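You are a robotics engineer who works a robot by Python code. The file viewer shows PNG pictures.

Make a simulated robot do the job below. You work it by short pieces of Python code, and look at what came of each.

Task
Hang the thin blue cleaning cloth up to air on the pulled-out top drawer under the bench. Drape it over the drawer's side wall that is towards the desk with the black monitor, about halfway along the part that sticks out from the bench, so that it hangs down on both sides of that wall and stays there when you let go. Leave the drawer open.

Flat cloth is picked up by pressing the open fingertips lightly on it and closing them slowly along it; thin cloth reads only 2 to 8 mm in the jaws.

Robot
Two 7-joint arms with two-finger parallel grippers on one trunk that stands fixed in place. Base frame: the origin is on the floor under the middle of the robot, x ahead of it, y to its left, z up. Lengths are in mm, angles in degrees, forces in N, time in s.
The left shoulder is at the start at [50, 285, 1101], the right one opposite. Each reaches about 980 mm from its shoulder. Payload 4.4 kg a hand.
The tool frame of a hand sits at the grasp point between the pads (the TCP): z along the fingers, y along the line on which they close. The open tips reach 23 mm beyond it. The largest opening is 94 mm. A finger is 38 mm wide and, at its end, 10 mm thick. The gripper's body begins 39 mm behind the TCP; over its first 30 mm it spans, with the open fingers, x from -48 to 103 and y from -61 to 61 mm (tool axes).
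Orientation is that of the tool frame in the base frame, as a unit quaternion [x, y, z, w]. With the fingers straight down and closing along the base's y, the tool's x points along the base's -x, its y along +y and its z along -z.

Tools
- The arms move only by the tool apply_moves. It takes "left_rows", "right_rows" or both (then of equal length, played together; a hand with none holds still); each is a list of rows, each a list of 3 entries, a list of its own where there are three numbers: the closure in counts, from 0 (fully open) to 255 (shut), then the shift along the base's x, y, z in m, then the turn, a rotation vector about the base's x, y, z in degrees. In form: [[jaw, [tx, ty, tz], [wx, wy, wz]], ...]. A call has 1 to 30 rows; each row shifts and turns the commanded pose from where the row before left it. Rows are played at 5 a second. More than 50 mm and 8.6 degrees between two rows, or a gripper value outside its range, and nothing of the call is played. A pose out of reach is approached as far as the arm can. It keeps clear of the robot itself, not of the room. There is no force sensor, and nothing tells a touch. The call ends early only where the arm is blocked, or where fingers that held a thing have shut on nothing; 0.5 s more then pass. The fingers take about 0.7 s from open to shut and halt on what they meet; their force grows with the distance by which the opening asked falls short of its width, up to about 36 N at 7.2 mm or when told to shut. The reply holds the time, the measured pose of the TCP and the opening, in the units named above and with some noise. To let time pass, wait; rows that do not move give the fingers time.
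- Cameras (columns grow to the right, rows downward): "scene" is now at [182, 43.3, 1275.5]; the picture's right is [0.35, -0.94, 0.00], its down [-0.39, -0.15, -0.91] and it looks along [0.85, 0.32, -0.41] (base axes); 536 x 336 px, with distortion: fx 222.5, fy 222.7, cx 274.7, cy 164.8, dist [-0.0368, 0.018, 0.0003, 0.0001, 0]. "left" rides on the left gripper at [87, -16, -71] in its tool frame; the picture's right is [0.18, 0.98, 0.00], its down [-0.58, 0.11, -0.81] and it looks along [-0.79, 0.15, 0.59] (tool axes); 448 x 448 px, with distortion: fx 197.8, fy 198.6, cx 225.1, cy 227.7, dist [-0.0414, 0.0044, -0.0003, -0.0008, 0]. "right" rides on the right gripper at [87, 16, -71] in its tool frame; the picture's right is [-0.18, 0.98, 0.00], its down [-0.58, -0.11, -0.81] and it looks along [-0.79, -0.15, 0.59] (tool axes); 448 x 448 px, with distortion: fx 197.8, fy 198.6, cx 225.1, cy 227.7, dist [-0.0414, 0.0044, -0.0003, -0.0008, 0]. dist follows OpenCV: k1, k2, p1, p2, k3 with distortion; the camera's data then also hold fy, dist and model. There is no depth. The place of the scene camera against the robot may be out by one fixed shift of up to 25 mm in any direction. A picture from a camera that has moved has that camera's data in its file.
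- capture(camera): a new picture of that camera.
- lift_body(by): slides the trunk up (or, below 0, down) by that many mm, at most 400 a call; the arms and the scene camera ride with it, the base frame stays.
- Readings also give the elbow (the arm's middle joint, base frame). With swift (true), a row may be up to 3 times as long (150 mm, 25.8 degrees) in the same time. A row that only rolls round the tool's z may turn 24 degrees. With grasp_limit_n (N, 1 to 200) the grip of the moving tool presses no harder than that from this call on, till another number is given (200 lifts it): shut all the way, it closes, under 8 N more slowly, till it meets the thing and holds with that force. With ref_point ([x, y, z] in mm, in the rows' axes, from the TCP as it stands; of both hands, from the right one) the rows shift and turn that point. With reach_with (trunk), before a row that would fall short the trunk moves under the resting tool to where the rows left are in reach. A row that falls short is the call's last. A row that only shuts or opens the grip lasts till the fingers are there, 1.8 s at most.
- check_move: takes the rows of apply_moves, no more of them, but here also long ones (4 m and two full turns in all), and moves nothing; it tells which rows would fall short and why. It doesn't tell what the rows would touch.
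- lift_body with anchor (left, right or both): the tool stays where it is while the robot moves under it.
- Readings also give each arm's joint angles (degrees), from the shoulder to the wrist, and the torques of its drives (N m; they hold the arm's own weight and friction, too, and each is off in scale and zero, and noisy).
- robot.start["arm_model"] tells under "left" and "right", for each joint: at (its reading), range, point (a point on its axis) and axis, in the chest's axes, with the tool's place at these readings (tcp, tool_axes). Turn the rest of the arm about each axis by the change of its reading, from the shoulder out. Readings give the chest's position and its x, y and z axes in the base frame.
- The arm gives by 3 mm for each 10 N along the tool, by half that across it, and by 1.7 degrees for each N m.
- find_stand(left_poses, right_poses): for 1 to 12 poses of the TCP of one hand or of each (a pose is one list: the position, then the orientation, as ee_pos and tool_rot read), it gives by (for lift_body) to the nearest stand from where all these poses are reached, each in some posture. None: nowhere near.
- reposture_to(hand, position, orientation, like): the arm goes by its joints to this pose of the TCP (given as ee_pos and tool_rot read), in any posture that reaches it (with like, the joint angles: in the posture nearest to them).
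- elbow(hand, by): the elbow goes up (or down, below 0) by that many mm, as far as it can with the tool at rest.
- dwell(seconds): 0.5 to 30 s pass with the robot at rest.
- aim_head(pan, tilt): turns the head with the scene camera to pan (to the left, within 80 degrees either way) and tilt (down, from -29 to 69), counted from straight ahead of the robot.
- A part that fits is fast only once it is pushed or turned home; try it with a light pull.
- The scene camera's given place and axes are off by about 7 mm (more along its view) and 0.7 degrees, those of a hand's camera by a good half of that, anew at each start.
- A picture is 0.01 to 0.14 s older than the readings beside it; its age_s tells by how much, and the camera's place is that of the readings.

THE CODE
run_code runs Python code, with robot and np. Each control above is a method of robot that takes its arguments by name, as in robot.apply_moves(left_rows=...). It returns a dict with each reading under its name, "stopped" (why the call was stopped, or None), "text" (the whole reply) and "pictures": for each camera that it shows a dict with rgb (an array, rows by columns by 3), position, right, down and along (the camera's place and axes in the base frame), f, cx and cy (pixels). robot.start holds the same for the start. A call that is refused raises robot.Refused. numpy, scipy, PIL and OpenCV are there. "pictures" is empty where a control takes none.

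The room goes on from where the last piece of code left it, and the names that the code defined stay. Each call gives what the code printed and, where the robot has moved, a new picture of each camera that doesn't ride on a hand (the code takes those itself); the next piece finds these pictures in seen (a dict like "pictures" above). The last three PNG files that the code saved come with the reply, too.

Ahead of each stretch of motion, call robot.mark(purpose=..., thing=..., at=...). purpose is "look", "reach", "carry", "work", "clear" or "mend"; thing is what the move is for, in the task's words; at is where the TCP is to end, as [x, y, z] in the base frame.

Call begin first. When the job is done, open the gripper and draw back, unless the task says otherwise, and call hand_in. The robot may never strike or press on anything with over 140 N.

Request:
begin()

```text
The code runs in /workdir/runs/start0.
time: 0.0
left_ee_pos: [401.5, 454.6, 1077.2]
left_tool_rot: [-0.001, 1.0, 0.001, 0.001]
left_gripper_width: 93.7
left_joint angles: [56.8, 79.1, -30.6, 125.0, 100.9, -115.2, 45.2]
left_joint torques: [12.78, 11.24, 7.74, -1.44, 0.01, -0.06, 0.04]
left_elbow: [134.3, 693.1, 1067.3]
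right_ee_pos: [510.6, 21.6, 1067.3]
right_tool_rot: [0.0, 1.0, 0.0, -0.001]
right_gripper_width: 94.1
right_joint angles: [90.2, 12.5, -72.3, 98.0, -87.2, 107.6, -94.0]
right_joint torques: [18.47, 0.52, 7.85, -0.75, 0.02, 0.09, 0.19]
right_elbow: [465.7, -356.7, 1107.1]
trunk travel left (down, up): [-180.0, 383.0]
chest position: [-0.7, 0.7, 1101.0]
chest axes: [[1.0, 0.0, 0.0], [0.0, 1.0, 0.0], [0.0, 0.0, 1.0]]
head pan, tilt: [20.7, 24.4]
at 0 s; pictures: scene
```

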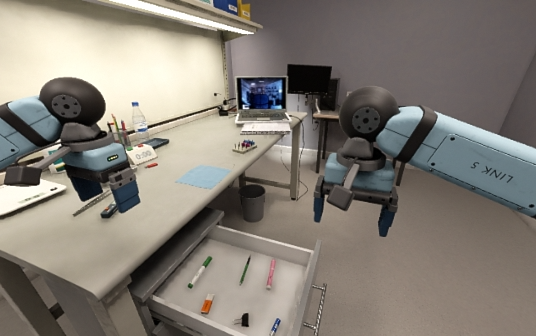

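```python
from PIL import Image
import cv2, json
print({k:v for k,v in robot.start.items() if k not in ('pictures','text')})
def save(p,name,s=2,crop=None):
    im=Image.fromarray(p['rgb'])
    if crop: im=im.crop(crop)
    im=im.resize((int(im.width*s),int(im.height*s)),Image.BICUBIC); im.save(name)
S0=robot.start['pictures']['scene']
print({k:v for k,v in S0.items() if k!='rgb'})
save(S0,'s0.png',3)
r=robot.capture(camera='left'); L0=r['pictures']['left']; save(L0,'l0.png')
r=robot.capture(camera='right'); R0=r['pictures']['right']; save(R0,'r0.png')
print({k:v for k,v in L0.items() if k!='rgb'})
print({k:v for k,v in R0.items() if k!='rgb'})
```

```text
{'stopped': None, 'time': 0.0, 'left_ee_pos': [401.5, 454.6, 1077.2], 'left_tool_rot': [-0.001, 1.0, 0.001, 0.001], 'left_gripper_width': 93.7, 'left_joint angles': [56.8, 79.1, -30.6, 125.0, 100.9, -115.2, 45.2], 'left_joint torques': [12.78, 11.24, 7.74, -1.44, 0.01, -0.06, 0.04], 'left_elbow': [134.3, 693.1, 1067.3], 'right_ee_pos': [510.6, 21.6, 1067.3], 'right_tool_rot': [0.0, 1.0, 0.0, -0.001], 'right_gripper_width': 94.1, 'right_joint angles': [90.2, 12.5, -72.3, 98.0, -87.2, 107.6, -94.0], 'right_joint torques': [18.47, 0.52, 7.85, -0.75, 0.02, 0.09, 0.19], 'right_elbow': [465.7, -356.7, 1107.1], 'trunk travel left (down, up)': [-180.0, 383.0], 'chest position': [-0.7, 0.7, 1101.0], 'chest axes': [[1.0, 0.0, 0.0], [0.0, 1.0, 0.0], [0.0, 0.0, 1.0]], 'head pan, tilt': [20.7, 24.4], 'arm_model': {'left': {'at': [56.79, 79.12, -30.58, 125.0, 100.92, -115.17, 45.17], 'range': [[-66.0, 170.0], [-23.0, 147.0], [-147.0, 147.0], [2.0, 144.0], [-164.0, 164.0], [-115.0, 115.0], [-172.0, 172.0]], 'point': [[50.0, 209.4, 0.0], [50.0, 285.0, 0.0], [69.9, 408.7, -13.0], [134.1, 695.5, -34.5], [228.6, 628.4, 23.4], [402.1, 453.8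, 139.0], [402.1, 453.8, 84.0]], 'axis': [[0.0, -1.0, 0.0], [0.5477, 0.0, 0.8367], [-0.1579, -0.982, 0.1033], [0.4288, -0.1624, -0.8887], [-0.6381, 0.6418, -0.4252], [-0.7091, -0.7051, -0.0001], [0.0, -0.0001, 1.0]], 'slides': [False, False, False, False, False, False, False], 'tcp': [402.1, 453.8, -23.0], 'tool_axes': [[-1.0, -0.0001, 0.0], [-0.0001, 1.0, 0.0001], [0.0, 0.0001, -1.0]]}, 'right': {'at': [90.21, 12.5, -72.27, 98.03, -87.22, 107.56, -94.01], 'range': [[-66.0, 170.0], [-23.0, 147.0], [-147.0, 147.0], [2.0, 144.0], [-164.0, 164.0], [-115.0, 115.0], [-172.0, 172.0]], 'point': [[50.0, -209.4, 0.0], [50.0, -285.0, 0.0], [173.0, -312.3, 0.4], [464.1, -357.3, 7.6], [492.6, -237.3, 47.2], [510.7, 21.4, 129.2], [510.7, 21.4, 74.2]], 'axis': [[0.0, -1.0, 0.0], [0.0036, 0.0, -1.0], [0.9763, -0.2165, 0.0035], [-0.0694, -0.2973, 0.9522], [0.0667, 0.951, 0.3018], [-0.9976, 0.0699, 0.0], [0.0, 0.0, -1.0]], 'slides': [False, False, False, False, False, False, False], 'tcp': [510.7, 21.4, -32.8], 'tool_axes': [[-1.0, 0.0, 0.0], [0.0, 1.0, 0.0], [0.0, 0.0, -1.0]]}}}
{'position': array([ 182. ,   43.3, 1275.5]), 'right': array([ 0.3533, -0.9355,  0.    ]), 'down': array([-0.3866, -0.146 , -0.9106]), 'along': array([ 0.8519,  0.3217, -0.4132]), 'f': 222.5, 'cx': 274.7, 'cy': 164.8, 'fy': 222.7, 'dist': array([-0.0368,  0.018 ,  0.0003,  0.0001,  0.    ]), 'model': 'radial', 'age_s': 0.029}
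{'position': array([ 315.8,  437.4, 1148.8]), 'right': array([-1.843e-01,  9.829e-01,  5.000e-04]), 'down': array([0.582 , 0.1088, 0.8058]), 'along': array([ 0.792 ,  0.1488, -0.5922]), 'f': 197.8, 'cx': 225.1, 'cy': 227.7, 'fy': 198.6, 'dist': array([-0.0414,  0.0044, -0.0003, -0.0008,  0.    ]), 'model': 'radial', 'age_s': 0.034}
{'position': array([ 424.8,   37.6, 1140.4]), 'right': array([ 1.839e-01,  9.829e-01, -6.000e-04]), 'down': array([ 0.5812, -0.1084,  0.8065]), 'along': array([ 0.7927, -0.1487, -0.5912]), 'f': 197.8, 'cx': 225.1, 'cy': 227.7, 'fy': 198.6, 'dist': array([-0.0414,  0.0044, -0.0003, -0.0008,  0.    ]), 'model': 'radial', 'age_s': 0.035}
at 0 s; pictures: s0.png, l0.png, r0.png
```

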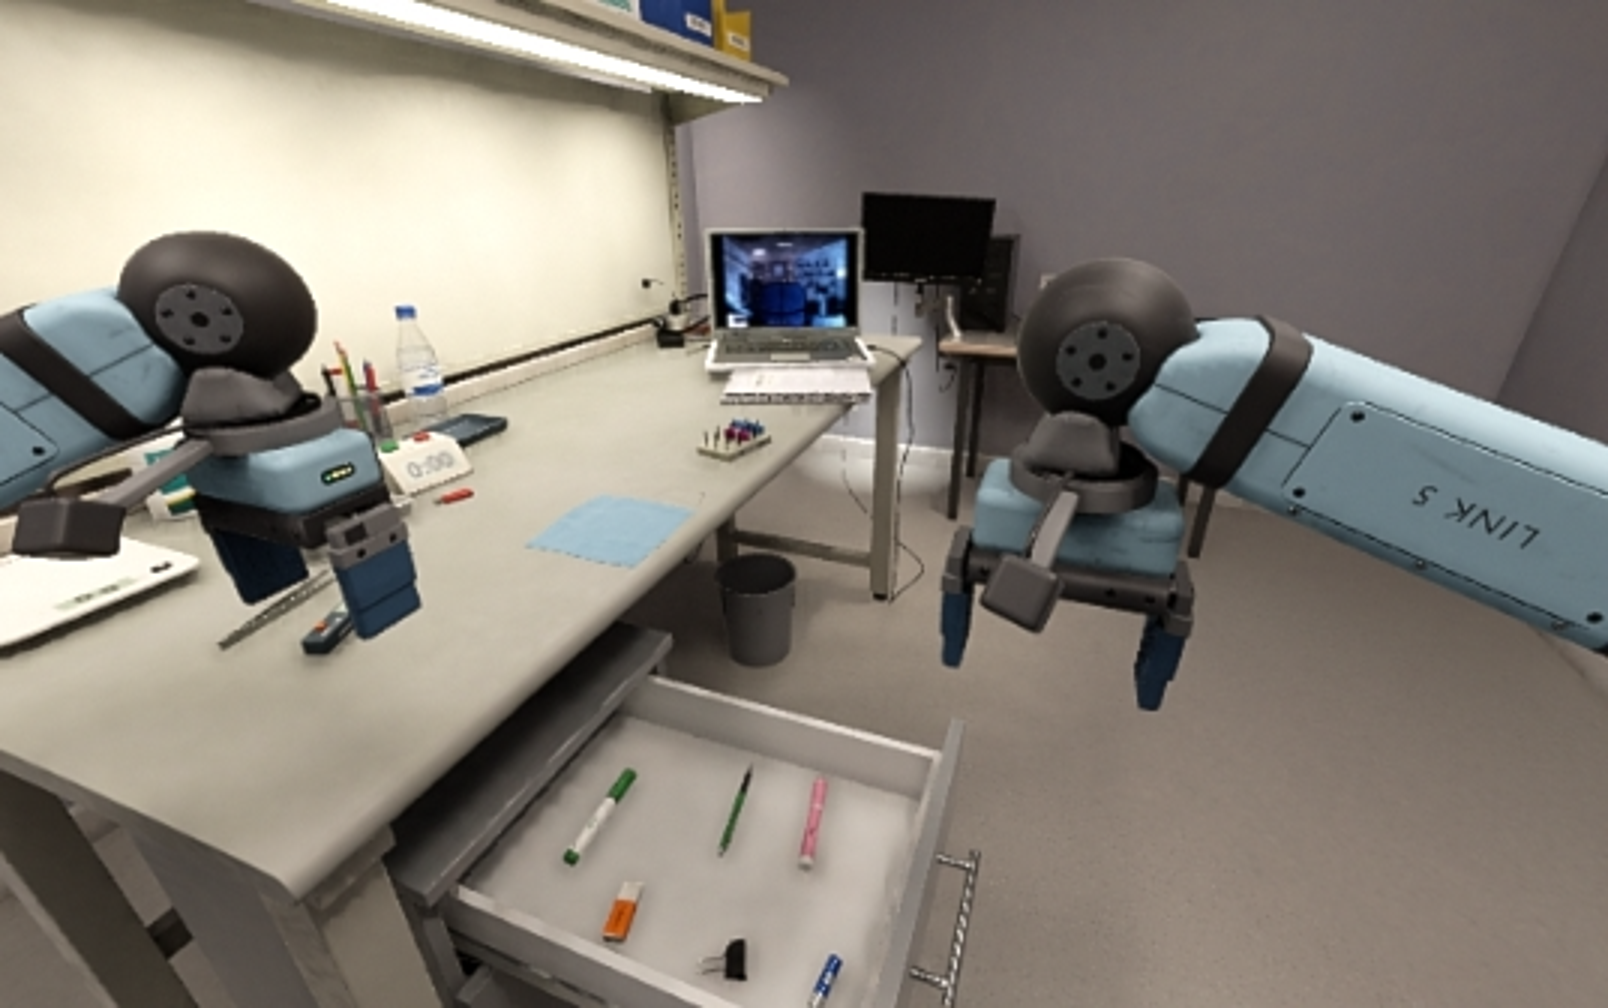

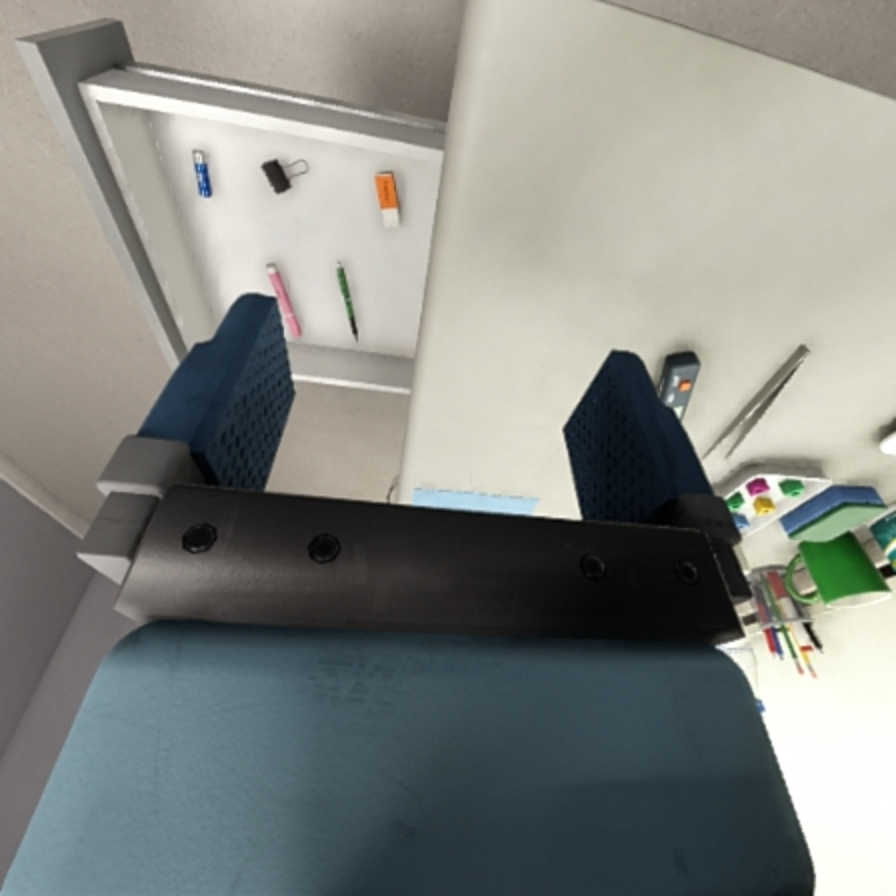

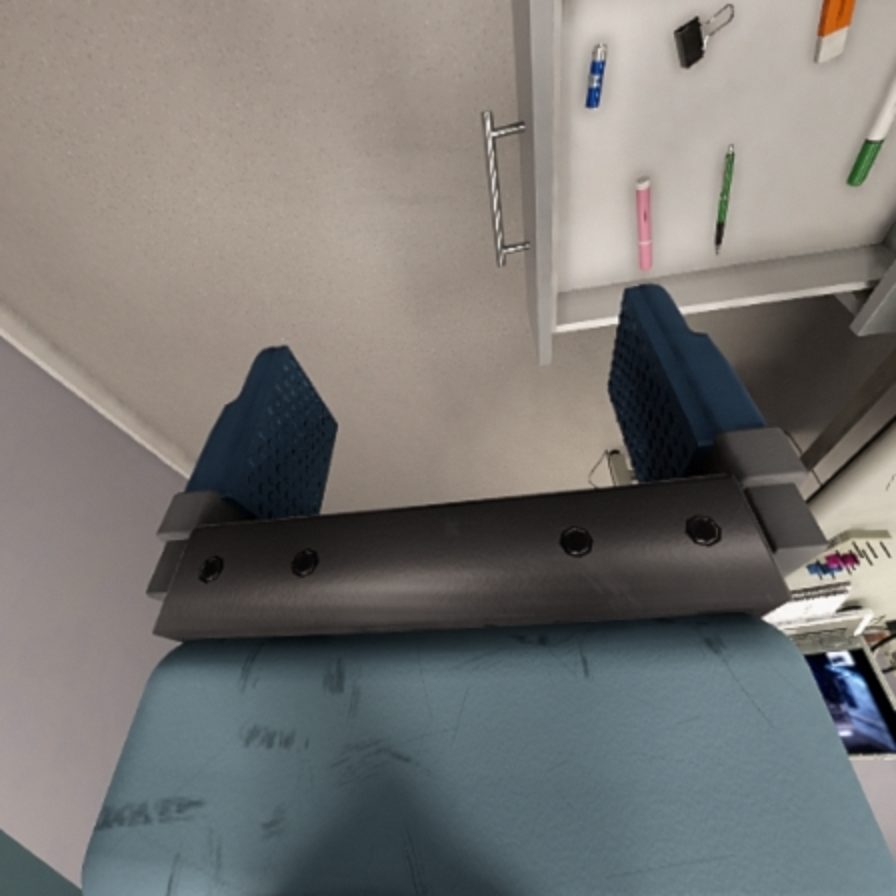

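```python
from PIL import ImageDraw
def K(p): return np.array([[p['f'],0,p['cx']],[0,p['fy'],p['cy']],[0,0,1.]])
def Rm(p): return np.array([p['right'],p['down'],p['along']]).T
def ray(p,u,v):
    n=cv2.undistortPointsIter(np.array([[[u,v]]],float),K(p),np.array(p['dist']),None,None,(3,100,1e-10))[0,0]
    d=Rm(p)@np.array([n[0],n[1],1]); return np.array(p['position'],float),d/np.linalg.norm(d)
def proj(p,X):
    X=np.atleast_2d(np.array(X,float)); c=(X-p['position'])@Rm(p)
    return cv2.projectPoints(c,np.zeros(3),np.zeros(3),K(p),np.array(p['dist']))[0][:,0]
def onz(p,u,v,z):
    o,d=ray(p,u,v); return o+d*(z-o[2])/d[2]
def tri(*obs):
    A=np.zeros((3,3));b=np.zeros(3);rs=[ray(*o) for o in obs]
    for o,d in rs:
        M=np.eye(3)-np.outer(d,d);A+=M;b+=M@o
    X=np.linalg.solve(A,b)
    return X.round(1),[round(float(np.linalg.norm(np.cross(X-o,d))),1) for o,d in rs]
def zoom(p,box,name,s=8,step=10,pts=None):
    x0,y0,x1,y1=box
    im=Image.fromarray(p['rgb']).crop(box).resize(((x1-x0)*s,(y1-y0)*s),Image.BICUBIC)
    d=ImageDraw.Draw(im)
    for x in range((x0//step+1)*step,x1,step):
        X=(x-x0+.5)*s; d.line([X,0,X,8],fill='red'); d.text((X+2,8),str(x),fill='red')
        for y in range((y0//step+1)*step,y1,step):
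            Y=(y-y0+.5)*s; d.ellipse([X-1,Y-1,X+1,Y+1],fill='red')
    for y in range((y0//step+1)*step,y1,step):
        Y=(y-y0+.5)*s; d.line([0,Y,8,Y],fill='red'); d.text((10,Y-4),str(y),fill='red')
    if pts is not None:
        for u,v in pts:
            X=(u-x0+.5)*s;Y=(v-y0+.5)*s; d.ellipse([X-3,Y-3,X+3,Y+3],outline='lime')
    im.save(name)
zoom(S0,(60,140,250,230),'a.png',6)
zoom(L0,(180,150,420,280),'b.png',5)
zoom(S0,(120,200,340,336),'c.png',5)
```

```text
at 0 s; pictures: a.png, b.png, c.png
```

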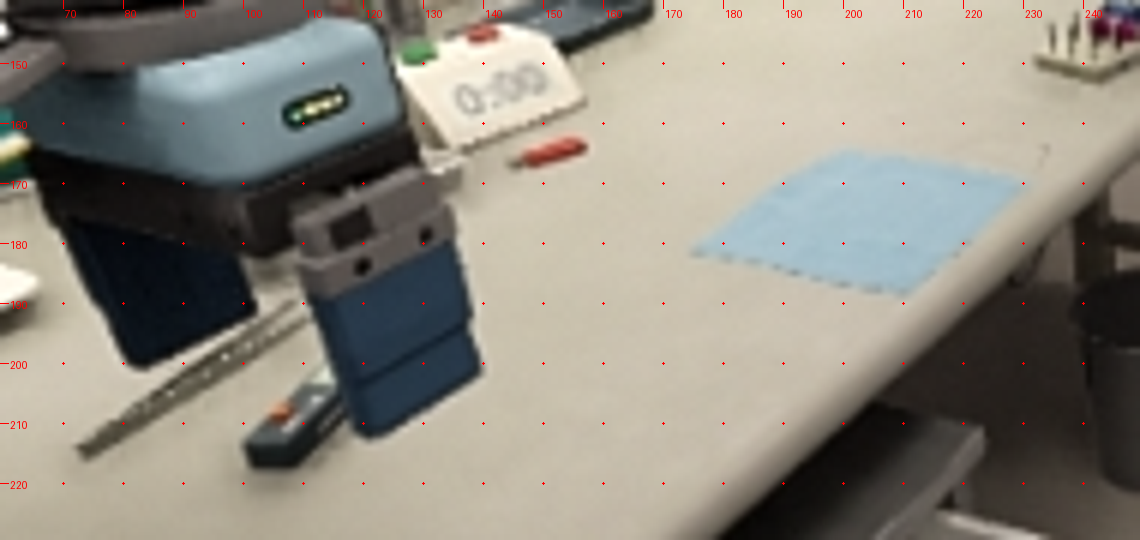

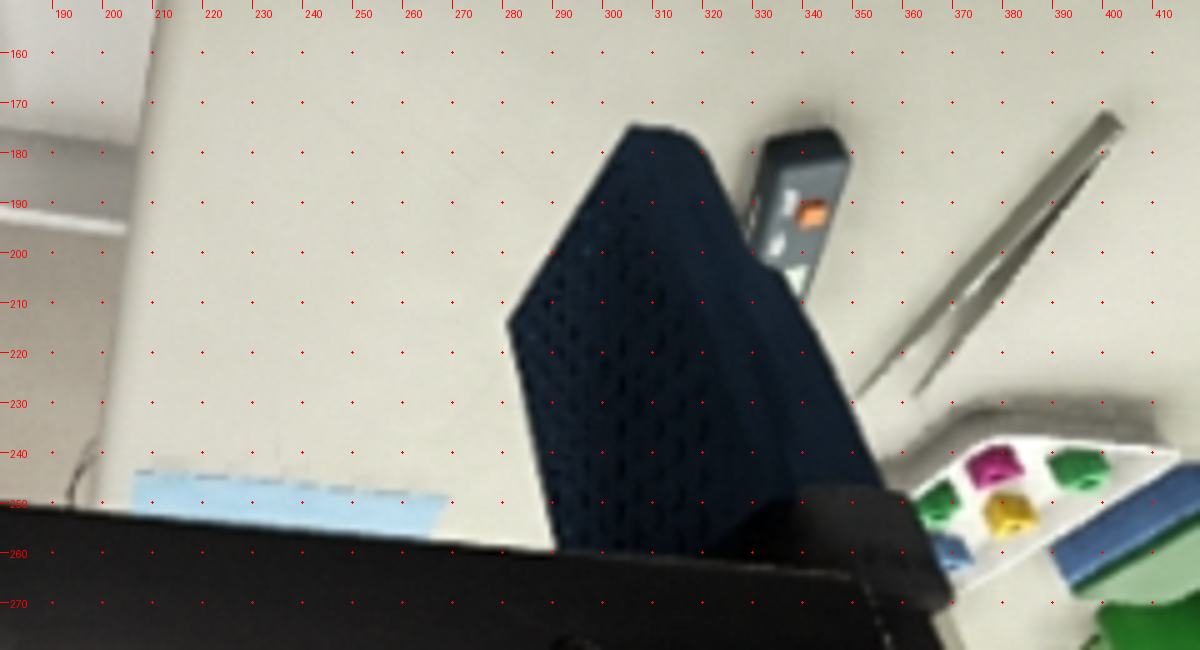

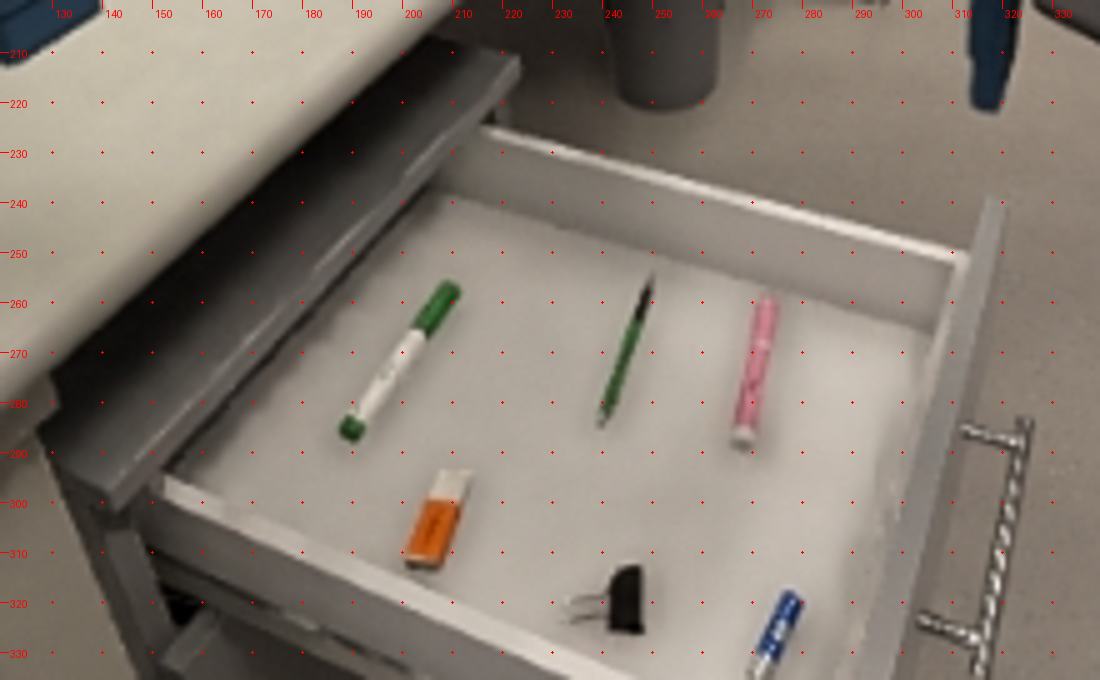

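```python
print('cloth near-left',tri((S0,174.7,181.3),(L0,269,248.6)))
print('cloth near-right',tri((S0,210.3,188.7),(L0,206.4,243.7)))
print('tweezer end',tri((S0,73,215),(L0,402.5,173.3)))
print('orange',tri((S0,106.3,208),(L0,342,192.3)))
zoom(L0,(0,0,230,210),'a.png',5)
zoom(R0,(230,0,448,200),'b.png',5)
```

```text
cloth near-left (array([702.8, 618.3, 902.6]), [4.0, 4.0])
cloth near-right (array([701.7, 466.1, 905.8]), [4.7, 4.7])
tweezer end (array([461.8, 774.8, 880.9]), [2.4, 2.4])
orange (array([494.8, 665.3, 913.4]), [3.7, 3.7])
at 0 s; pictures: a.png, b.png
```

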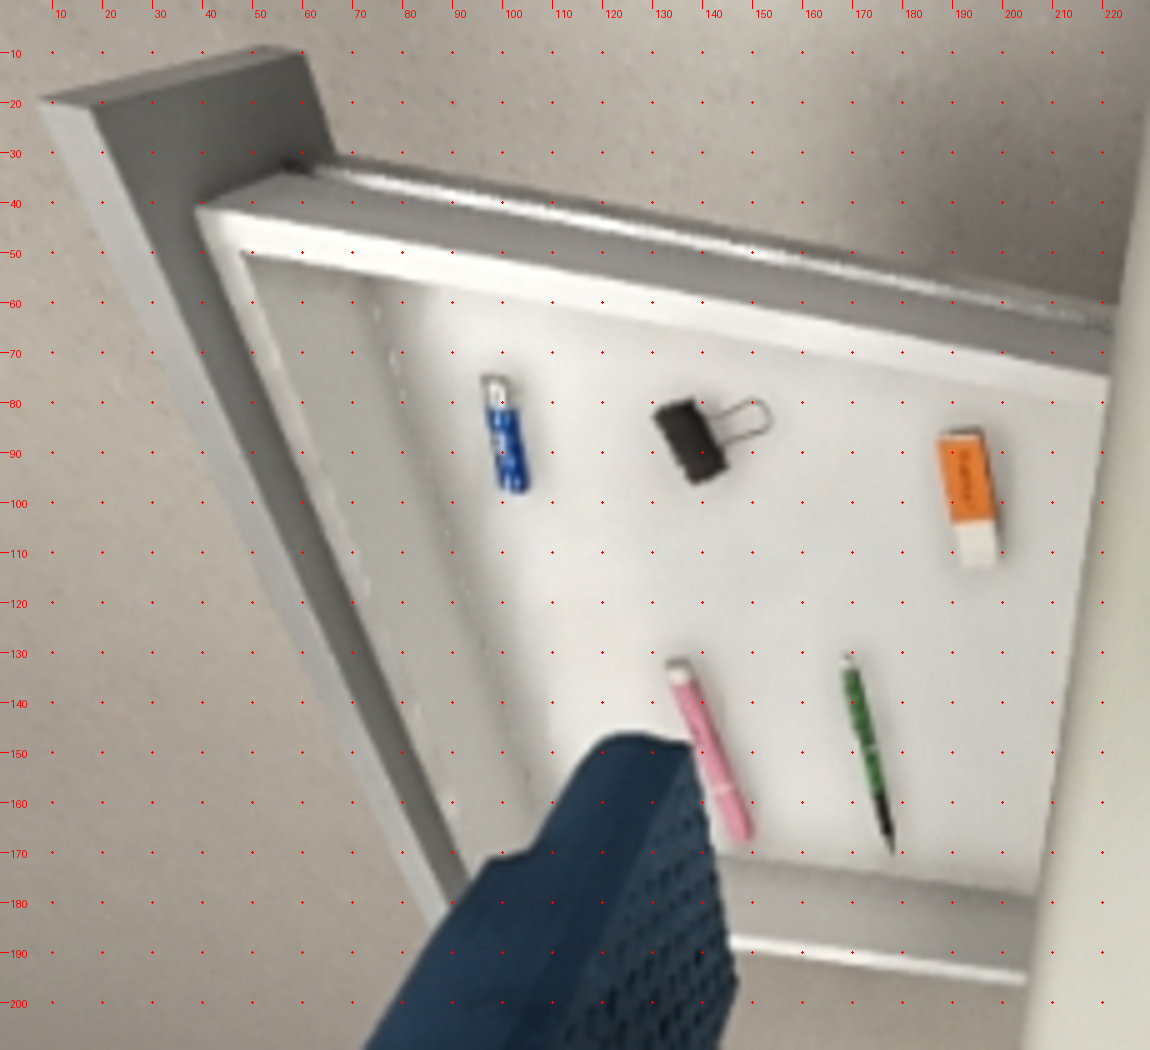

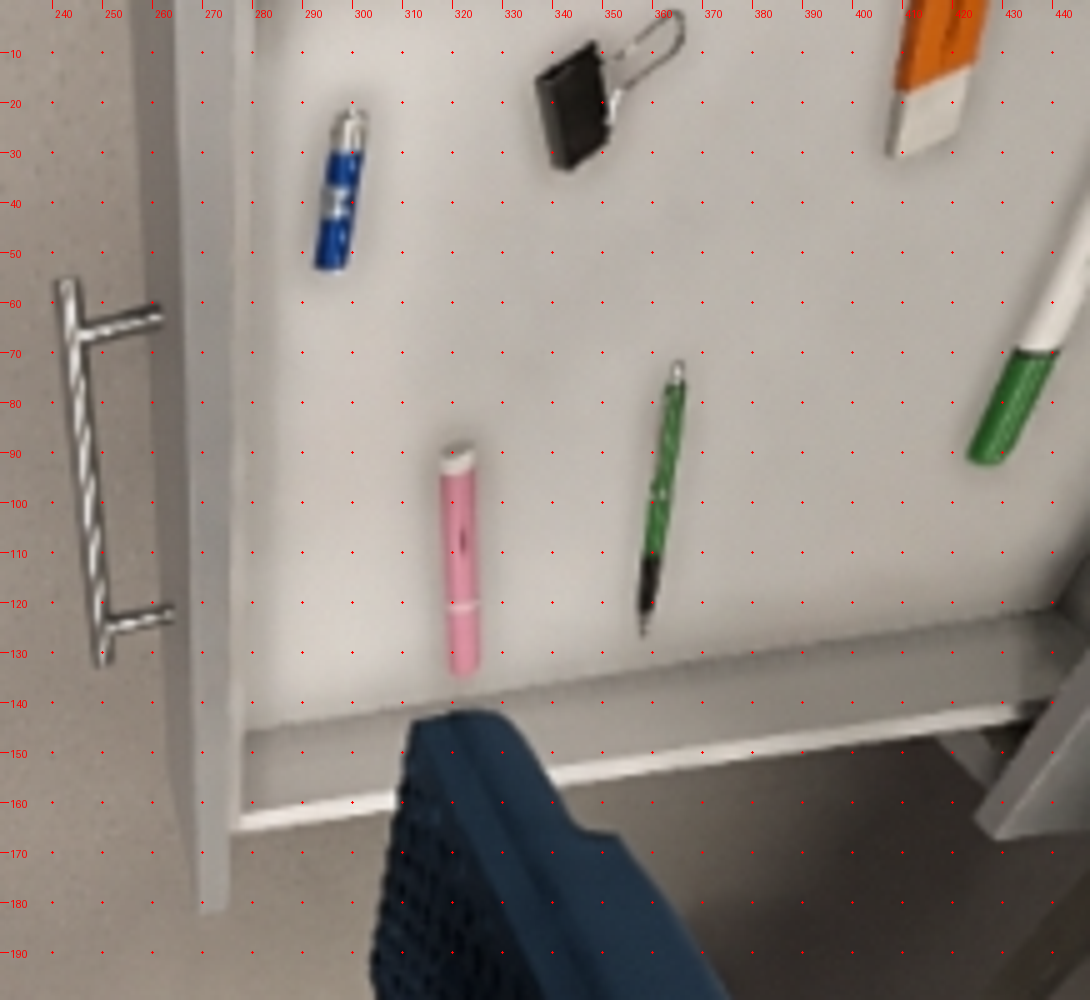

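```python
from scipy.optimize import least_squares
from scipy.spatial.transform import Rotation as Ro
cams={'S':S0,'L':L0,'R':R0}
pts={
'ptip':dict(S=(250,254.3),L=(178.2,170),R=(358,126.5)),
'pend':dict(S=(239.8,284.5),L=(168.8,130.8),R=(365.3,72)),
'pinkcap':dict(S=(268,287),L=(135.3,133.5),R=(321,91.5)),
'pinkband':dict(S=(272,268.5),L=(144.3,157.3),R=(322,121)),
'batt':dict(S=(278,318.3),L=(102.8,97.3),R=(295.3,53)),
'clip':dict(S=(244.7,319.5),L=(137.7,87.7),R=(344.3,20.7)),
'eras':dict(S=(210.2,296.5),L=(194.7,108),R=(416,21.5)),
'wallfront':dict(S=(313.5,250.3),R=(275.7,165.5)),
'fp1':dict(S=(317.3,239),R=(275,181.8)),
'fp2':dict(S=(320.5,239.7),R=(269.7,182.2)),
'handle':dict(S=(324.7,283.5),R=(250,132.5)),
'cab':dict(S=(223.5,211),R=(429,167.5)),
'cNL':dict(S=(174.7,181.3),L=(269,248.6)),
'cNR':dict(S=(210.3,188.7),L=(206.4,243.7)),
'twz':dict(S=(73,215),L=(402.5,173.3)),
'org':dict(S=(106.3,208),L=(342,192.3)),
}
def adj(p,x):
    q=dict(p); R=Ro.from_rotvec(np.radians(x[3:6])).as_matrix()
    q['position']=p['position']+x[:3]
    for k in('right','down','along'): q[k]=R@p[k]
    return q
names=list(pts)
X0=np.array([tri(*[(cams[c],*uv) for c,uv in pts[n].items()])[0] for n in names])
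sig={'S':[10]*3+[.5]*3,'L':[2.5]*3+[.3]*3,'R':[2.5]*3+[.3]*3}
def res(x):
    r=[];cs={}
    for i,c in enumerate(cams):
        cs[c]=adj(cams[c],x[6*i:6*i+6]); r+=list(x[6*i:6*i+6]/sig[c])
    X=x[18:].reshape(-1,3)
    for n,P in zip(names,X):
        for c,uv in pts[n].items(): r+=list((proj(cs[c],P)[0]-uv)/.6)
    r.append((X[names.index('cNL'),2]-X[names.index('cNR'),2])/.5)
    r.append((X[names.index('cNL'),2]-X[names.index('twz'),2])/2)
    return np.array(r)
sol=least_squares(res,np.r_[np.zeros(18),X0.ravel()])
print(sol.cost,sol.x[:18].reshape(3,6).round(2))
for n,a,b in zip(names,X0,sol.x[18:].reshape(-1,3)): print(n,a,b.round(1))
Sa,La,Ra=[adj(cams[c],sol.x[6*i:6*i+6]) for i,c in enumerate(cams)]
zb=sol.x[18:].reshape(-1,3)[names.index('cNL'),2]
for uv in [(174.7,181.3),(210.3,188.7),(231,169.7),(199.5,164)]: print(onz(Sa,*uv,zb).round(1))
zoom(S0,(165,155,245,200),'a.png',14,5)
```

```text
4.640745690003434 [[-3.54 -8.5  11.23  0.03  0.04 -0.19]
 [-1.17 -0.73 -0.16 -0.09  0.08 -0.03]
 [ 1.39  1.26 -0.54  0.11 -0.13 -0.07]]
ptip [757.8 359.8 593.5] [759.3 357.3 594.8]
pend [623.4 333.1 595.2] [624.4 330.9 596.7]
pinkcap [647.5 237.9 597.7] [648.9 235.3 598.3]
pinkband [723.2 253.5 597.4] [724.5 250.9 598.6]
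batt [562.  171.  597.8] [563.2 168.4 597.4]
clip [525.1 262.  597.4] [526.3 259.8 597.5]
eras [547.7 401.4 599. ] [548.1 399.6 601.5]
wallfront [811.4 123.  644.4] [786.3 114.6 678.4]
fp1 [874.9 121.3 644.5] [833.7 111.1 691.3]
fp2 [865.6 105.5 653.3] [831.4  96.9 693. ]
handle [710.1  59.4 616.5] [708.6  55.2 624.3]
cab [841.2 528.  701.2] [826.7 508.9 722.1]
cNL [702.8 618.3 902.6] [707.6 619.  903.2]
cNR [701.7 466.1 905.8] [711.1 466.2 903.2]
twz [461.8 774.8 880.9] [450.  744.5 903.3]
org [494.8 665.3 913.4] [489.7 655.5 923.3]
[708.7 618.6 903.2]
[710.3 466.5 903.2]
[864.2 477.3 903.2]
[866.1 631.1 903.2]
at 0 s; pictures: a.png
```

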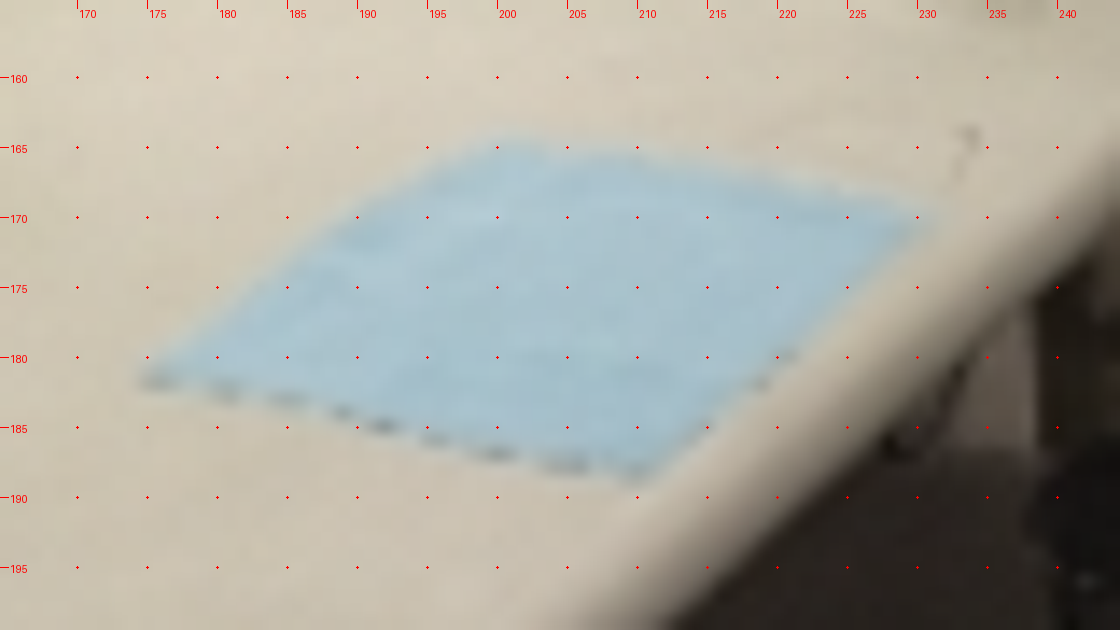

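```python
def onx(p,u,v,x):
    o,d=ray(p,u,v); return o+d*(x-o[0])/d[0]
zf=591
print('floor junction')
for p,uv in [(Ra,(279,146)),(Ra,(360,133.3)),(Ra,(438,121.8)),(La,(147,171)),(La,(206,178.3)),(Sa,(211,239)),(Sa,(260,251.7)),(Sa,(305,265.7))]: print(onz(p,*uv,zf).round(1))
for z in (650,660,670,680):
  print('top',z)
  for p,uv in [(Ra,(278,164)),(Ra,(360,152.2)),(Ra,(430,142.3)),(La,(147,187.7)),(La,(204,195)),(Sa,(217,225.5)),(Sa,(270,239.8)),(Sa,(311,251))]: print('  ',onz(p,*uv,z).round(1))
  print(' near',[onz(p,*uv,z).round(1) for p,uv in [(La,(39,40.7)),(La,(47.5,49.7)),(La,(221,75)),(La,(220,83)),(Sa,(153,294)),(Sa,(153,298)),(Sa,(243,335)),(Sa,(234,335.5))]])
print('bench edge')
for p,uv in [(La,(233,0)),(La,(221,80)),(La,(207,178)),(La,(199,248)),(Sa,(171,229)),(Sa,(249,166)),(Sa,(120,277))]: print(onz(p,*uv,895).round(1))
```

```text
floor junction
[784.8 138.7 591. ]
[783.7 371.6 591. ]
[782.7 584.1 591. ]
[785.4 250.3 591. ]
[780.6 454.2 591. ]
[780.3 558.2 591. ]
[789.9 328.  591. ]
[785.7 139.6 591. ]
top 650
   [804.5 126.5 650. ]
   [804.5 355.  650. ]
   [803.3 539.9 650. ]
   [806.4 261.5 650. ]
   [805.5 453.4 650. ]
   [807.9 538.  650. ]
   [808.8 291.  650. ]
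   [807.7 125.4 650. ]
 near [array([453.3,  99.1, 650. ]), array([465.6, 108.9, 650. ]), array([451.2, 453.2, 650. ]), array([466. , 453.5, 650. ]), array([466.2, 540.8, 650. ]), array([456.5, 530.4, 650. ]), array([463.2, 229.7, 650. ]), array([454. , 250.9, 650. ])]
top 660
   [796.8 124.7 660. ]
   [796.7 348.5 660. ]
   [795.6 529.7 660. ]
   [796.5 265.  660. ]
   [795.6 453.  660. ]
   [798. 530. 660.]
   [798.9 287.  660. ]
   [797.8 124.  660. ]
 near [array([450.5, 105.9, 660. ]), array([462.6, 115.5, 660. ]), array([448.4, 452.8, 660. ]), array([463. , 453.2, 660. ]), array([461.7, 532.9, 660. ]), array([452.1, 522.6, 660. ]), array([458.8, 226.6, 660. ]), array([449.6, 247.5, 660. ])]
top 670
   [789.1 122.9 670. ]
   [789.  342.1 670. ]
   [787.9 519.4 670. ]
   [786.7 268.5 670. ]
   [785.8 452.7 670. ]
   [788.1 522.1 670. ]
   [789.  282.9 670. ]
   [787.9 122.6 670. ]
 near [array([447.7, 112.6, 670. ]), array([459.6, 122. , 670. ]), array([445.7, 452.5, 670. ]), array([460. , 452.8, 670. ]), array([457.2, 524.9, 670. ]), array([447.8, 514.8, 670. ]), array([454.3, 223.5, 670. ]), array([445.3, 244.2, 670. ])]
top 680
   [781.4 121.1 680. ]
   [781.3 335.6 680. ]
   [780.2 509.2 680. ]
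   [776.8 272.  680. ]
   [775.9 452.4 680. ]
   [778.2 514.2 680. ]
   [779.1 278.9 680. ]
   [778.1 121.2 680. ]
 near [array([444.9, 119.4, 680. ]), array([456.6, 128.6, 680. ]), array([443. , 452.2, 680. ]), array([456.9, 452.5, 680. ]), array([452.7, 517. , 680. ]), array([443.4, 507. , 680. ]), array([449.8, 220.5, 680. ]), array([441. , 240.8, 680. ])]
bench edge
[327.5 446.  895. ]
[388.6 445.8 895. ]
[525.7 446.1 895. ]
[749. 451. 895.]
[510.6 449.5 895. ]
[936.7 434.1 895. ]
[359.3 439.2 895. ]
at 0 s; pictures: none, as the robot has not moved
```

```python
def prof(n):
    t=np.linspace(0,1,n+1); a=.25
    v=np.minimum(1,np.minimum((t[:-1]+t[1:])/2,1-(t[:-1]+t[1:])/2)/a); return v/v.sum()
def seg(d,w,n,j0,j1=None):
    j1=j0 if j1 is None else j1
    f=prof(n); c=np.cumsum(f)
    return [[int(round(j0+(j1-j0)*c[i])),list(np.array(d,float)*f[i]/1000),list(np.array(w,float)*f[i])] for i in range(n)]
P=np.array([402.1,453.8,1078.])
rows=seg(np.array([742,543,985])-P,[0,0,91],15,0,141)
r=robot.check_move(left_rows=rows+[[141,[0,0,-.063],[0,0,0]],[255,[0,0,.14],[0,0,0]],[255,[.06,-.25,0],[0,0,0]],[255,[.02,0,-.335],[0,0,0]],[255,[-.06,0,-.03],[0,0,0]]])
print(r)
```

```text
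{'stopped': None, 'text': 'every row is in reach', 'every row is in reach': '', 'pictures': {}}
at 0 s; pictures: scene
```

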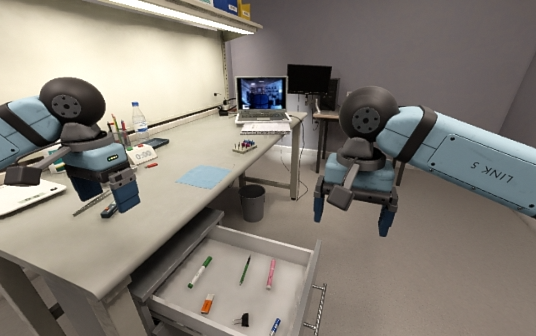

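```python
def show(r):
    print({k:r[k] for k in ('stopped','time','left_ee_pos','left_tool_rot','left_gripper_width','left_joint angles','left_joint torques','left_elbow','chest position') if k in r})
robot.mark(purpose='reach',thing='thin blue cleaning cloth',at=[742,543,922])
r=robot.apply_moves(left_rows=rows); show(r); r1=r
P=np.array([742,543,985.])
L1=robot.capture(camera='left')['pictures']['left']; zoom(L1,(0,0,448,300),'l1.png',3,20)
print({k:v for k,v in L1.items() if k!='rgb'})
```

```text
{'stopped': None, 'time': 3.5, 'left_ee_pos': [741.7, 543.0, 983.5], 'left_tool_rot': [0.714, -0.7, 0.001, -0.001], 'left_gripper_width': 41.9, 'left_joint angles': [78.8, 45.3, -58.9, 57.0, 70.3, -104.5, 98.1], 'left_joint torques': [30.38, 3.08, 7.27, 3.79, -0.07, -0.1, 0.05], 'left_elbow': [358.0, 572.2, 1051.9], 'chest position': [-0.8, 0.7, 1101.3]}
{'position': array([ 758.3,  456.5, 1054.7]), 'right': array([-9.789e-01, -2.043e-01, -1.000e-04]), 'down': array([-0.121 ,  0.5793,  0.8061]), 'along': array([-0.1646,  0.7891, -0.5919]), 'f': 197.8, 'cx': 225.1, 'cy': 227.7, 'fy': 198.6, 'dist': array([-0.0414,  0.0044, -0.0003, -0.0008,  0.    ]), 'model': 'radial', 'age_s': 0.051}
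at 4 s; pictures: scene, l1.png
```

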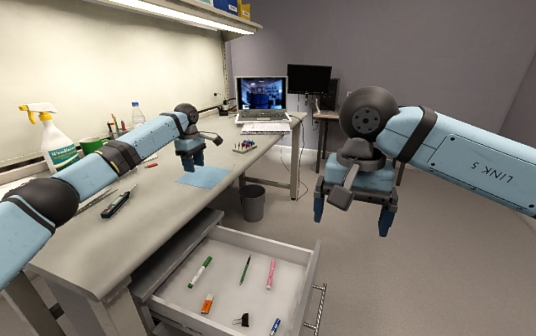

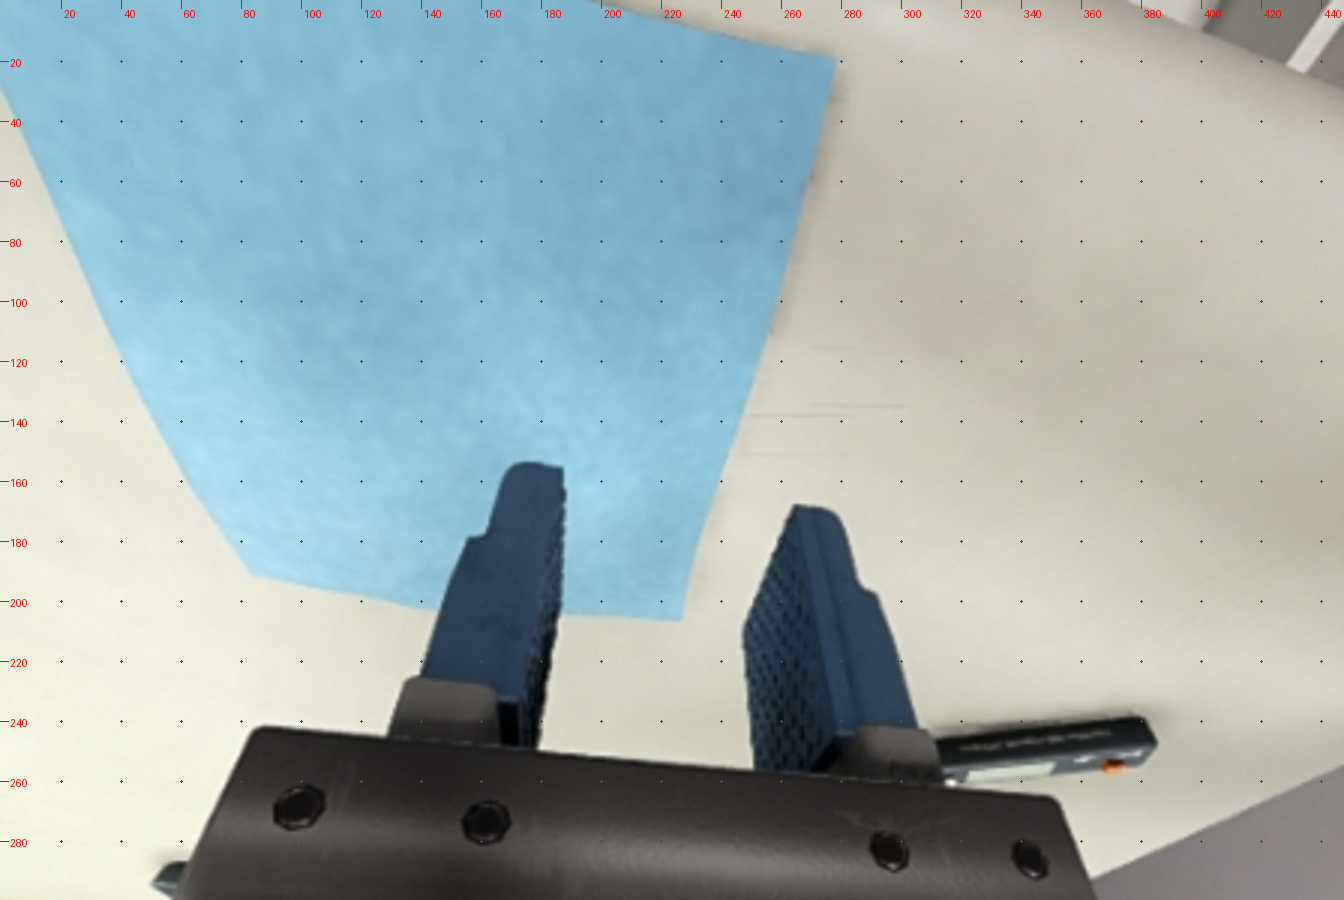

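```python
S1=seen['scene']
def adjc(p,x):  # offsets in camera axes
    q=dict(p); R0_=Rm(p); R=R0_@Ro.from_rotvec(np.radians(x[3:6])).as_matrix()
    q['position']=p['position']+R0_@x[:3]
    q['right'],q['down'],q['along']=R.T
    return q
views={'S':(S0,0),'L':(L0,1),'R':(R0,2),'L1':(L1,1)}
pts['cNL']['L1']=(226.9,206.2); pts['cNR']['L1']=(278.3,19.0); pts['org']['L1']=(370.7,255.2)
pts['cFL']=dict(S=(199.5,164.2),L1=(83.3,191))
names=list(pts)
def solve():
    X0=np.array([tri(*[(views[c][0],*uv) for c,uv in pts[n].items()])[0] for n in names])
    sg=np.r_[sig['S'],sig['L'],sig['R']]
    def res(x):
        r=list(x[:18]/sg); cs={c:adjc(p,x[6*i:6*i+6]) for c,(p,i) in views.items()}
        X=x[18:].reshape(-1,3)
        for n,Q in zip(names,X):
            for c,uv in pts[n].items(): r+=list((proj(cs[c],Q)[0]-uv)/.6)
        z=lambda n:X[names.index(n),2]
        r+=[(z('cNL')-z('cNR'))/.5,(z('cNL')-z('cFL'))/.5,(z('cNL')-z('twz'))/2]
        return np.array(r)
    return least_squares(res,np.r_[np.zeros(18),X0.ravel()])
sol=solve()
cov=np.linalg.inv(sol.jac.T@sol.jac); sd=np.sqrt(np.diag(cov))
print(sol.cost,sol.x[:18].reshape(3,6).round(2))
for n,b,s in zip(names,sol.x[18:].reshape(-1,3),sd[18:].reshape(-1,3)): print(n,b.round(1),s.round(1))
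L1a=adjc(L1,sol.x[6:12])
zb=sol.x[18:].reshape(-1,3)[names.index('cNL'),2]
for uv in [(278.3,19),(268.5,60),(258,100),(245.5,140),(232.5,180),(226.9,206.2),(83.3,191),(40,118),(0,28),(195,0)]: print(onz(L1a,*uv,zb).round(1))
Rt=Ro.from_quat(r1['left_tool_rot']).as_matrix(); T=np.array(r1['left_ee_pos'])
tips=[T+Rt@np.array([a,b*20.95,23]) for a in(19,-19) for b in (1,-1)]
print(proj(L1,tips),proj(L1a,tips))
zoom(L1,(140,140,310,250),'a.png',7,10,proj(L1a,tips))
```

```text
8.221189830700355 [[ 11.31  -7.86 -11.43   0.     0.22   0.27]
 [  0.97   1.17   1.75   0.08  -0.15   0.05]
 [  0.18   1.25   2.8   -0.34  -0.26   0.16]]
ptip [769.4 357.5 585.8] [4.5 2.6 6.5]
pend [632.1 330.9 588. ] [3.1 2.3 5.8]
pinkcap [656.7 233.9 589.8] [3.4 2.4 5.9]
pinkband [733.7 249.6 589.9] [4.1 2.4 6.3]
batt [569.4 166.2 589. ] [2.8 2.5 5.7]
clip [532.2 259.1 589.1] [2.5 2.3 5.4]
eras [554.9 400.9 592.8] [2.6 2.4 5.5]
wallfront [799.3 111.7 667. ] [16.8  4.2 19.9]
fp1 [850.7 108.4 677.3] [24.5  4.9 25.3]
fp2 [847.6  93.7 679.9] [24.8  4.4 25.7]
handle [718.1  51.  614.2] [ 9.4  3.3 15. ]
cab [836.4 509.7 716.8] [10.9 10.1 10.7]
cNL [720.5 625.5 897.3] [1.3 1.4 2.9]
cNR [724.3 468.2 897.3] [1.4 1.3 2.9]
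twz [457.3 754.1 897.4] [1.8 3.8 3.5]
org [497.  661.8 918.9] [1.2 0.8 2.7]
cFL [879.  633.3 897.3] [2.5 2.3 2.9]
[724.3 468.2 897.3]
[723.  487.2 897.3]
[721.9 510.9 897.3]
[722.2 542.5 897.3]
[723.  586.5 897.3]
[720.4 625.7 897.3]
[878.9 633.1 897.3]
[885.7 555.2 897.3]
[882.7 501.7 897.3]
[770.9 470.4 897.3]
[[263.85388984 171.55211188]
 [191.44904373 160.13645044]
 [246.36763084 213.2856057 ]
 [188.65420157 206.21201071]] [[263.20860629 168.90659805]
 [189.6039702  157.29170808]
 [245.7817044  211.75689656]
 [187.30394709 204.58381141]]
at 4 s; pictures: a.png
```

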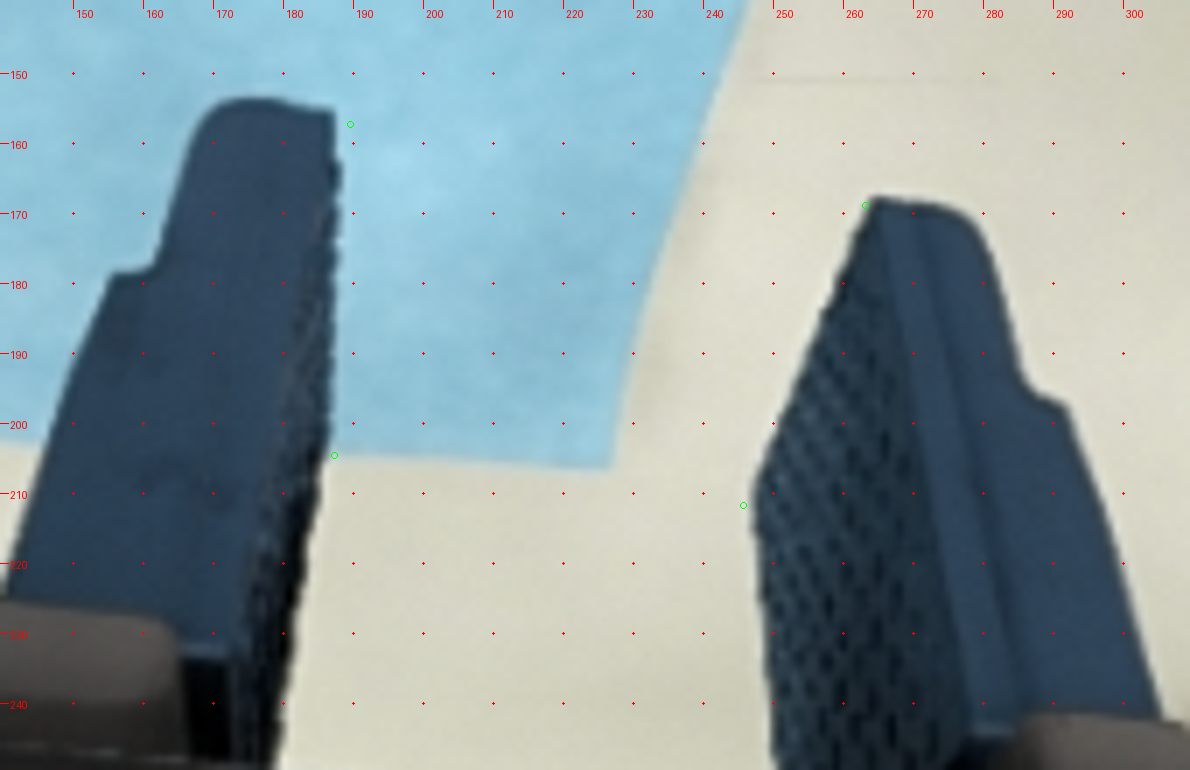

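```python
def go(to,n,j0,j1=None,w=(0,0,0),**kw):
    global P
    to=np.array(to,float); r=robot.apply_moves(left_rows=seg(to-P,w,n,j0,j1),**kw); P=to; show(r); return r
robot.mark(purpose='reach',thing='thin blue cleaning cloth',at=[757,548,920])
r2=go([757,548,932],5,141)
L2=robot.capture(camera='left')['pictures']['left']; zoom(L2,(0,0,448,300),'l2.png',3,20)
print({k:v for k,v in L2.items() if k!='rgb'})
```

```text
{'stopped': None, 'time': 5.0, 'left_ee_pos': [755.9, 548.4, 932.2], 'left_tool_rot': [0.714, -0.7, 0.0, 0.0], 'left_gripper_width': 41.9, 'left_joint angles': [75.8, 43.1, -59.0, 52.1, 68.6, -99.8, 95.4], 'left_joint torques': [31.11, 3.93, 7.12, 3.65, -0.06, 0.03, 0.07], 'left_elbow': [361.9, 558.2, 1031.9], 'chest position': [-0.7, 0.7, 1101.3]}
{'position': array([ 773.4,  461.7, 1002.6]), 'right': array([-9.794e-01, -2.019e-01, -3.000e-04]), 'down': array([-0.1198,  0.5801,  0.8057]), 'along': array([-0.1625,  0.7891, -0.5923]), 'f': 197.8, 'cx': 225.1, 'cy': 227.7, 'fy': 198.6, 'dist': array([-0.0414,  0.0044, -0.0003, -0.0008,  0.    ]), 'model': 'radial', 'age_s': 0.027}
at 5 s; pictures: scene, l2.png
```

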